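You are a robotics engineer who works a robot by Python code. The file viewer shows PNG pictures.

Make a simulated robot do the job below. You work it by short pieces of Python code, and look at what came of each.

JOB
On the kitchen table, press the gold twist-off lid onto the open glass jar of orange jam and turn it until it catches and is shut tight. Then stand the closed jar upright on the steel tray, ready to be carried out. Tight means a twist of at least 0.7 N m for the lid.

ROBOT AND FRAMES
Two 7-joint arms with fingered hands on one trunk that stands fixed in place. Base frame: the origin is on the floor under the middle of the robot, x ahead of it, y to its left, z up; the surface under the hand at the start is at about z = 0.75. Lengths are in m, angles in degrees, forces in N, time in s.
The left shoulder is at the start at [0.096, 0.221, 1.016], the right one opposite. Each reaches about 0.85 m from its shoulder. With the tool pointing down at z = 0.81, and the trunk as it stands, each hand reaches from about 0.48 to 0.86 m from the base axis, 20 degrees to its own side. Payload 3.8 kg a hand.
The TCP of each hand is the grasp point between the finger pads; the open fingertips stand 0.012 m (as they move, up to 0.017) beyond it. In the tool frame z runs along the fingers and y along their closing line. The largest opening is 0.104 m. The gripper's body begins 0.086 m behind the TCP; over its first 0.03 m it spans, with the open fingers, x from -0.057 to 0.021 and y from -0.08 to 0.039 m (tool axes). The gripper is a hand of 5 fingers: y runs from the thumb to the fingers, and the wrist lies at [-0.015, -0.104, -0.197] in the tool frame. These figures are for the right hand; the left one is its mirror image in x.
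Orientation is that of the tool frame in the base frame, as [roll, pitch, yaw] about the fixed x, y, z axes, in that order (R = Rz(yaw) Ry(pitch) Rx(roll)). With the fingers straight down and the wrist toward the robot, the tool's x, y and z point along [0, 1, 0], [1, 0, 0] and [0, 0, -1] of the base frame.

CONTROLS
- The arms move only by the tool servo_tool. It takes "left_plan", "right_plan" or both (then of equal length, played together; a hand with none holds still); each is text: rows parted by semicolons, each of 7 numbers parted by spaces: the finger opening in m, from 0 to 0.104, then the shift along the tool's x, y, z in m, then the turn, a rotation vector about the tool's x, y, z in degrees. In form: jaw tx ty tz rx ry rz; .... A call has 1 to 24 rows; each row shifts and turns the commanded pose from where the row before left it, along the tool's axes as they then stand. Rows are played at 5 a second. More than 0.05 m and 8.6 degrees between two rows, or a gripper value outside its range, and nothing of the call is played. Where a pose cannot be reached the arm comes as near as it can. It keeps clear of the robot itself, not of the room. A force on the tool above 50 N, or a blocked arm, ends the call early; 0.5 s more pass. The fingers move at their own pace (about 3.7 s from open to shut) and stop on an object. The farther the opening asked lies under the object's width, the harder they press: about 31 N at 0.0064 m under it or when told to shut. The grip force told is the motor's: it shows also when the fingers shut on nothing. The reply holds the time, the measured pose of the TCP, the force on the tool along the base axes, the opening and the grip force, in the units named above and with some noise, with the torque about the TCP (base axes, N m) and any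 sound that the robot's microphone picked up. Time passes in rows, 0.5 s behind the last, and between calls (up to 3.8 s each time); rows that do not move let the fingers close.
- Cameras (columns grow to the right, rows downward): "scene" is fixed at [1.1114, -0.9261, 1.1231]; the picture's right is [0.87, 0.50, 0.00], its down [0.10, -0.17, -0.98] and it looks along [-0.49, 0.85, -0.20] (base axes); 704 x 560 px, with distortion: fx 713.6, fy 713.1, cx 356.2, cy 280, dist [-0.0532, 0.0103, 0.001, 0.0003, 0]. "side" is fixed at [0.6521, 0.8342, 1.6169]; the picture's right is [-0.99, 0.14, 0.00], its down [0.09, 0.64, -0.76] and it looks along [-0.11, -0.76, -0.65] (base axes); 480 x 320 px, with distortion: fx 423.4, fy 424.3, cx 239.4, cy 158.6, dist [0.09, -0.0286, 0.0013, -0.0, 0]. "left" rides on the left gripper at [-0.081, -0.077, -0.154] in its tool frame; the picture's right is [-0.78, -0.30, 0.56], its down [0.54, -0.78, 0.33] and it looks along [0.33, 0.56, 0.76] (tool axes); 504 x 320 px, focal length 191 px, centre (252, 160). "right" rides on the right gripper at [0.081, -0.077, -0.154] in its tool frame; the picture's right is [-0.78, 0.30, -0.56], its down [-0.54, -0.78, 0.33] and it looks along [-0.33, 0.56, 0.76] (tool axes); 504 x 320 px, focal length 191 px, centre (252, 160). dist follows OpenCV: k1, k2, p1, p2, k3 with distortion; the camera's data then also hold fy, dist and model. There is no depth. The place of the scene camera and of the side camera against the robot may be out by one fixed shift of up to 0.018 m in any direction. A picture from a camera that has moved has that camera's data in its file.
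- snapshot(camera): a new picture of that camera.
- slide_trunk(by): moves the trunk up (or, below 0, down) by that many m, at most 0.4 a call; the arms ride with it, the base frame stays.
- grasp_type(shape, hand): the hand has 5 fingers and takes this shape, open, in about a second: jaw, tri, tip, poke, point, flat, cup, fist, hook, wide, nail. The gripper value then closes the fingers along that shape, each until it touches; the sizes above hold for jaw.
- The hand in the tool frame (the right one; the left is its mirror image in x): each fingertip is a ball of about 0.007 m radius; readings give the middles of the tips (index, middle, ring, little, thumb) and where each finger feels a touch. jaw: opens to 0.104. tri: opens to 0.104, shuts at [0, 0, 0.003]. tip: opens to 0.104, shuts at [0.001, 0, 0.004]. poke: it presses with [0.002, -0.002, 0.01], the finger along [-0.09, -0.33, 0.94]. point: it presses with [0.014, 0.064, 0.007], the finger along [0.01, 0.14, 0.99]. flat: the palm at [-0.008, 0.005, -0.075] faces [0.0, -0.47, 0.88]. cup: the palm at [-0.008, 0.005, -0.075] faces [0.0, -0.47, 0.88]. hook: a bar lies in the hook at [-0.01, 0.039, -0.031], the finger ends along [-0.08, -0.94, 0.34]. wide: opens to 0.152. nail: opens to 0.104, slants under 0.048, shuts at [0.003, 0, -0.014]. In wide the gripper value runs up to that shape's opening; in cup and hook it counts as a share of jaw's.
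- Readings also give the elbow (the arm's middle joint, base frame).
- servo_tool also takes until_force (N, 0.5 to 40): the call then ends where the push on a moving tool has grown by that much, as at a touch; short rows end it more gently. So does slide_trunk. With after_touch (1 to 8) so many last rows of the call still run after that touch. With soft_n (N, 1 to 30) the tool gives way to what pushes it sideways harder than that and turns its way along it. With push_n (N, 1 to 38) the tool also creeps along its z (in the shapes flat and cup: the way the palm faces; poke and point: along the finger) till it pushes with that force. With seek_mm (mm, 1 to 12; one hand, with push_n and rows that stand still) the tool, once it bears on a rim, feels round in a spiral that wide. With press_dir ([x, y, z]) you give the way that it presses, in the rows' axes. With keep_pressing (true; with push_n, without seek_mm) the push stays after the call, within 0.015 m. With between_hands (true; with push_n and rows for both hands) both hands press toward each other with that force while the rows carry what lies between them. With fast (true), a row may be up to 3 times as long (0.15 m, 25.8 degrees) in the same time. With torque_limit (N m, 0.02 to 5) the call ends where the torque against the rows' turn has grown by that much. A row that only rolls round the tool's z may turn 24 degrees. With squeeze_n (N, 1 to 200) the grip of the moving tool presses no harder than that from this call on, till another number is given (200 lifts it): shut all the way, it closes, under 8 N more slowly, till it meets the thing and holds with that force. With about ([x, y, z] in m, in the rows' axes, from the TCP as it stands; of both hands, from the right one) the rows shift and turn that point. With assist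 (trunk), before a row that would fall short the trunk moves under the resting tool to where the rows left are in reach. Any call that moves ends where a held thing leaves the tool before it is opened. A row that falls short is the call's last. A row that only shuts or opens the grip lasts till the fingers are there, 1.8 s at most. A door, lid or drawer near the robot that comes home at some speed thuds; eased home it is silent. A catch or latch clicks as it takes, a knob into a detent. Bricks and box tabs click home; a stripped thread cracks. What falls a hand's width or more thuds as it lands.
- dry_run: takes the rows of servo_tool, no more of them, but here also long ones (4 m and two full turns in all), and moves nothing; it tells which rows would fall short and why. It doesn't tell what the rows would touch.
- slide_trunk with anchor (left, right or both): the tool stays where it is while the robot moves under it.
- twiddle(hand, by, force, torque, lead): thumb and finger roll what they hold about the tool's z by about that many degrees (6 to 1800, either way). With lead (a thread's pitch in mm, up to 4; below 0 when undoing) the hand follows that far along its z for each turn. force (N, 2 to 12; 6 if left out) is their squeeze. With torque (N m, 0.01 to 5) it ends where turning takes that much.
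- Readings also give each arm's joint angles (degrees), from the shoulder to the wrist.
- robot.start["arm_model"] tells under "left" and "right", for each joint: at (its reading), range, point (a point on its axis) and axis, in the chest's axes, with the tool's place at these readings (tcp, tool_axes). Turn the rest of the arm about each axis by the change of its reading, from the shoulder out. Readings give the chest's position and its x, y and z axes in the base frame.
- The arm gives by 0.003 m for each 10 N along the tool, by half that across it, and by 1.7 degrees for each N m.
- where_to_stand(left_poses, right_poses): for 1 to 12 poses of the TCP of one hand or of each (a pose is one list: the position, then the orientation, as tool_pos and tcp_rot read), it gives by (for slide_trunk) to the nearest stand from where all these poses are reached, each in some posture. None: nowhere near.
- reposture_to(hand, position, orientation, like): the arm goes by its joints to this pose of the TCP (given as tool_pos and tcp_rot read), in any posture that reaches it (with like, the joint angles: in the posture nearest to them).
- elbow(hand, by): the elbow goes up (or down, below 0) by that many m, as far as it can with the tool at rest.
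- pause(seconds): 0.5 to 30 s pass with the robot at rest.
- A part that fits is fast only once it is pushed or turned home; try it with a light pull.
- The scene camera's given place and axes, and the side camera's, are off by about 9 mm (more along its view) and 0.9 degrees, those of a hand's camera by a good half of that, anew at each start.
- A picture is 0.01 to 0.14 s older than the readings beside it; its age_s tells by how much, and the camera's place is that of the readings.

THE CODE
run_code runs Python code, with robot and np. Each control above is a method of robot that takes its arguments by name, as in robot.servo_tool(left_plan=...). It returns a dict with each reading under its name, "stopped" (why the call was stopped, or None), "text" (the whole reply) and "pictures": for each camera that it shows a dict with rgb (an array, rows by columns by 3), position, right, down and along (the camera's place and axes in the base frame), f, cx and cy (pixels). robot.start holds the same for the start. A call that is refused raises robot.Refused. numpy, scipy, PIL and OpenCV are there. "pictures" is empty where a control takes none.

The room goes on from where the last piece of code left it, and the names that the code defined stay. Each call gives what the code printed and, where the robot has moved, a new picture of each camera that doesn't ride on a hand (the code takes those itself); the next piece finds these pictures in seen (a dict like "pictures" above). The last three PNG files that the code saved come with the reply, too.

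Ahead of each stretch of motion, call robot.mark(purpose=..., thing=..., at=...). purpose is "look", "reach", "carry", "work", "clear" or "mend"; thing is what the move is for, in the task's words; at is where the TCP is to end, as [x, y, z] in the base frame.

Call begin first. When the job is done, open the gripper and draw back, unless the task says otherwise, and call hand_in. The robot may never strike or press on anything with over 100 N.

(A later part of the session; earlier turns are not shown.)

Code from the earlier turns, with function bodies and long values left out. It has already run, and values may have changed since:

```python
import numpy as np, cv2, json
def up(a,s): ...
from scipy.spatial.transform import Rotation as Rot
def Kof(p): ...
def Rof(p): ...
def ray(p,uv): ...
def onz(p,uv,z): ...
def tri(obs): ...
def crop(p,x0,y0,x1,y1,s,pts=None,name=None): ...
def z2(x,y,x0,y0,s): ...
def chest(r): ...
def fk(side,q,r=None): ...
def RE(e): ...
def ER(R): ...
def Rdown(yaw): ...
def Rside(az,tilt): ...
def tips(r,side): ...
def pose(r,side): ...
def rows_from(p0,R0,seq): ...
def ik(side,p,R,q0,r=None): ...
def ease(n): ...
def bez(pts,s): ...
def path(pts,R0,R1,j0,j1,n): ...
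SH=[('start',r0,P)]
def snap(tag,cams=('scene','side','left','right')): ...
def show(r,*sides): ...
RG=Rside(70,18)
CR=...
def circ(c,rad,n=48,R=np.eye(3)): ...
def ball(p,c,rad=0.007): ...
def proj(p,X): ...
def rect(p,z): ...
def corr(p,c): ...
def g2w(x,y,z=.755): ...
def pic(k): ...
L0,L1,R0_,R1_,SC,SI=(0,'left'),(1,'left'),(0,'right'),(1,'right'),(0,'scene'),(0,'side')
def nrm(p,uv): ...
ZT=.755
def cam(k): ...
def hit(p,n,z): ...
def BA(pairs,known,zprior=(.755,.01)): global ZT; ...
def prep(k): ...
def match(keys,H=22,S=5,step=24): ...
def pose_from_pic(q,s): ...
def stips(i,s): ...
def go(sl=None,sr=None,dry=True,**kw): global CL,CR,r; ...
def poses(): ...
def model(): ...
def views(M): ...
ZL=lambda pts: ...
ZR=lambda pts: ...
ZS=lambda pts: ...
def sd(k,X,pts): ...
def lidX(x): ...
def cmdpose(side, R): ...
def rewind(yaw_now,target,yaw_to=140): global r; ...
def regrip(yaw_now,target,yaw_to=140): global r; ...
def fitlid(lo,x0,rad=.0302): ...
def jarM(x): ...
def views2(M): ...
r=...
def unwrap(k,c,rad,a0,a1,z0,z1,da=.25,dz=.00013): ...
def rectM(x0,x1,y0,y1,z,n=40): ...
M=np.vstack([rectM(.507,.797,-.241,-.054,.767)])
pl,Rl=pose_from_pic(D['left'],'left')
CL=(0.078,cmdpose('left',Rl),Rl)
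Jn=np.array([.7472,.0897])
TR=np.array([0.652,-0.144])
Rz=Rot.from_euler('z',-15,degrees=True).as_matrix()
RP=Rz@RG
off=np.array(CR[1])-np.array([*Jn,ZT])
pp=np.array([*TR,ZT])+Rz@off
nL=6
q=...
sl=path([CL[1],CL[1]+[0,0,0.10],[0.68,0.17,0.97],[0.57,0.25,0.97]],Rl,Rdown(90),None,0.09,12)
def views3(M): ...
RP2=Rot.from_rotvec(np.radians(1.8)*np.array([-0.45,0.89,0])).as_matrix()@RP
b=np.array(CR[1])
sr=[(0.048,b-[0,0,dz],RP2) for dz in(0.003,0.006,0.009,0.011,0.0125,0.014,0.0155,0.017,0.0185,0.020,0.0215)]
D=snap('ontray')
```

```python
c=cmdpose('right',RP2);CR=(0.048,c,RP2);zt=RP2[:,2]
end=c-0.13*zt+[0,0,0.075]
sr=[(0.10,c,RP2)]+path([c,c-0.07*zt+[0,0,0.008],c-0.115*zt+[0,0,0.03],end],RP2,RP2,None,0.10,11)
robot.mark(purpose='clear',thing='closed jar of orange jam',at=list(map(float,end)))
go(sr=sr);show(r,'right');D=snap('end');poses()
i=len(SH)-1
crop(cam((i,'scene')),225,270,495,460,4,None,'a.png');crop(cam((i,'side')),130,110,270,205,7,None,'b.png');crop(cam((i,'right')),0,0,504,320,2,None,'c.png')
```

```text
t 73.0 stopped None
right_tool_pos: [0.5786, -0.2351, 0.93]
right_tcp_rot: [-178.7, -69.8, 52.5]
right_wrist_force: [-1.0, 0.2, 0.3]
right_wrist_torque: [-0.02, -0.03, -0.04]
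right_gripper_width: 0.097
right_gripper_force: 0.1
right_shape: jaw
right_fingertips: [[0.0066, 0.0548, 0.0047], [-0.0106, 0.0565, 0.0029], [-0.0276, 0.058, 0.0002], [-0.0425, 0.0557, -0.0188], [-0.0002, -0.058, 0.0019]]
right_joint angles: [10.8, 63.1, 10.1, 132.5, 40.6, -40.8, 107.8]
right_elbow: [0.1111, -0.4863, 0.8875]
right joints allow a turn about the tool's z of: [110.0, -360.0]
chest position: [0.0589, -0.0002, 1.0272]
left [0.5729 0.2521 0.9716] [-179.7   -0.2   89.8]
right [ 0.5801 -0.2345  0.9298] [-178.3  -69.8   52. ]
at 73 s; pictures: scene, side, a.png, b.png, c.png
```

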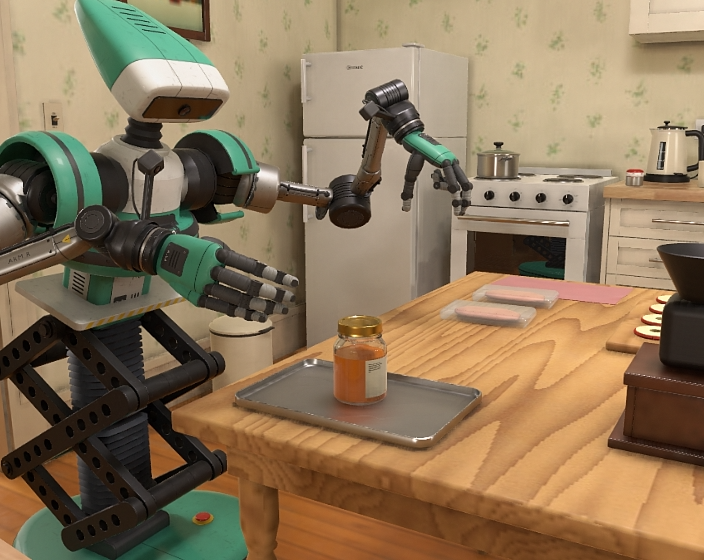

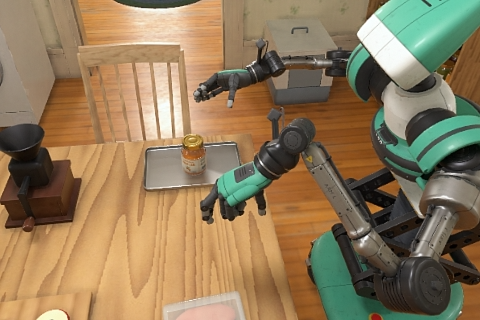

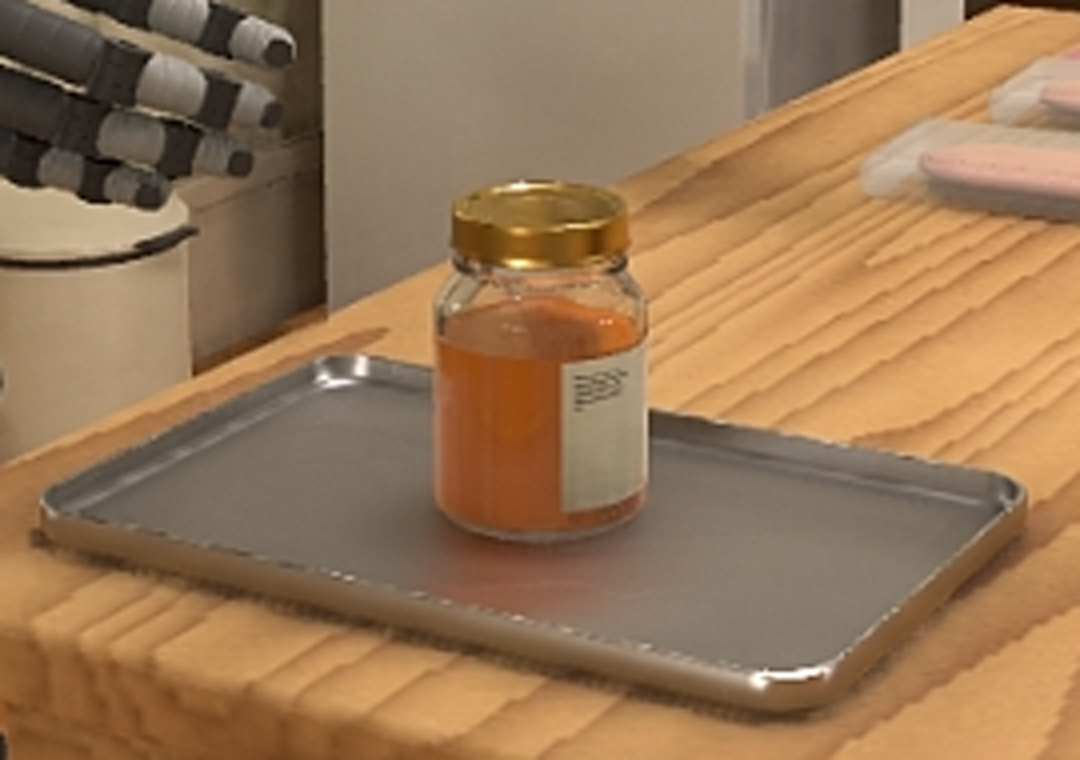

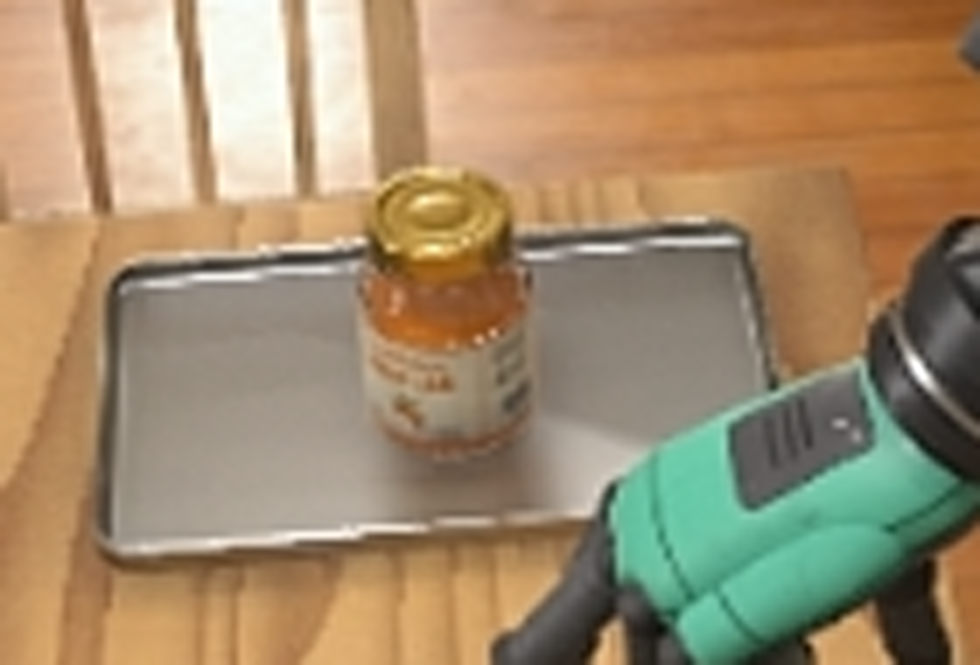

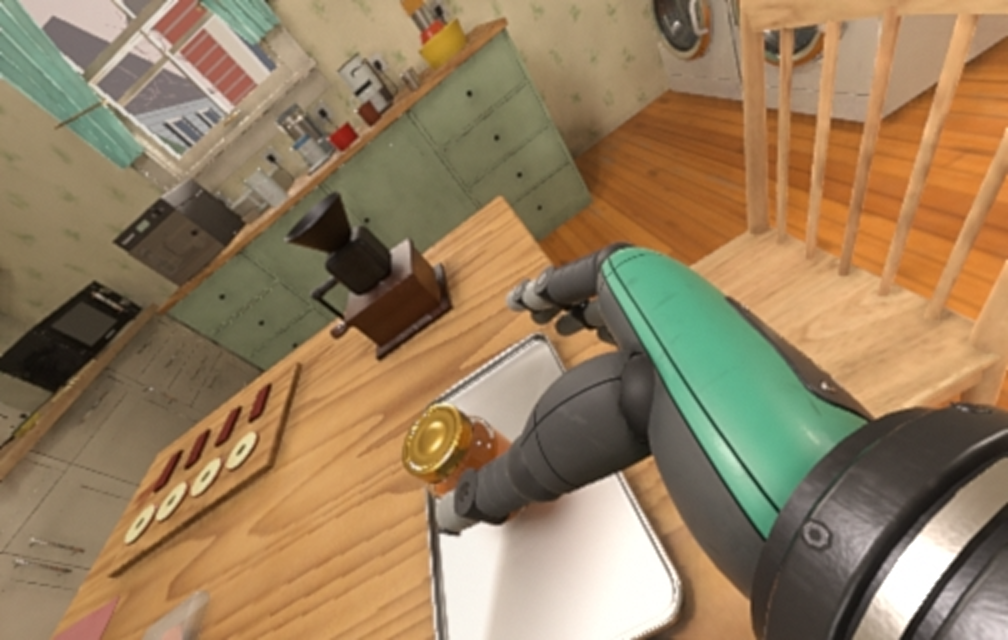

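Request:
hand_in()

```text
Handed in.
```

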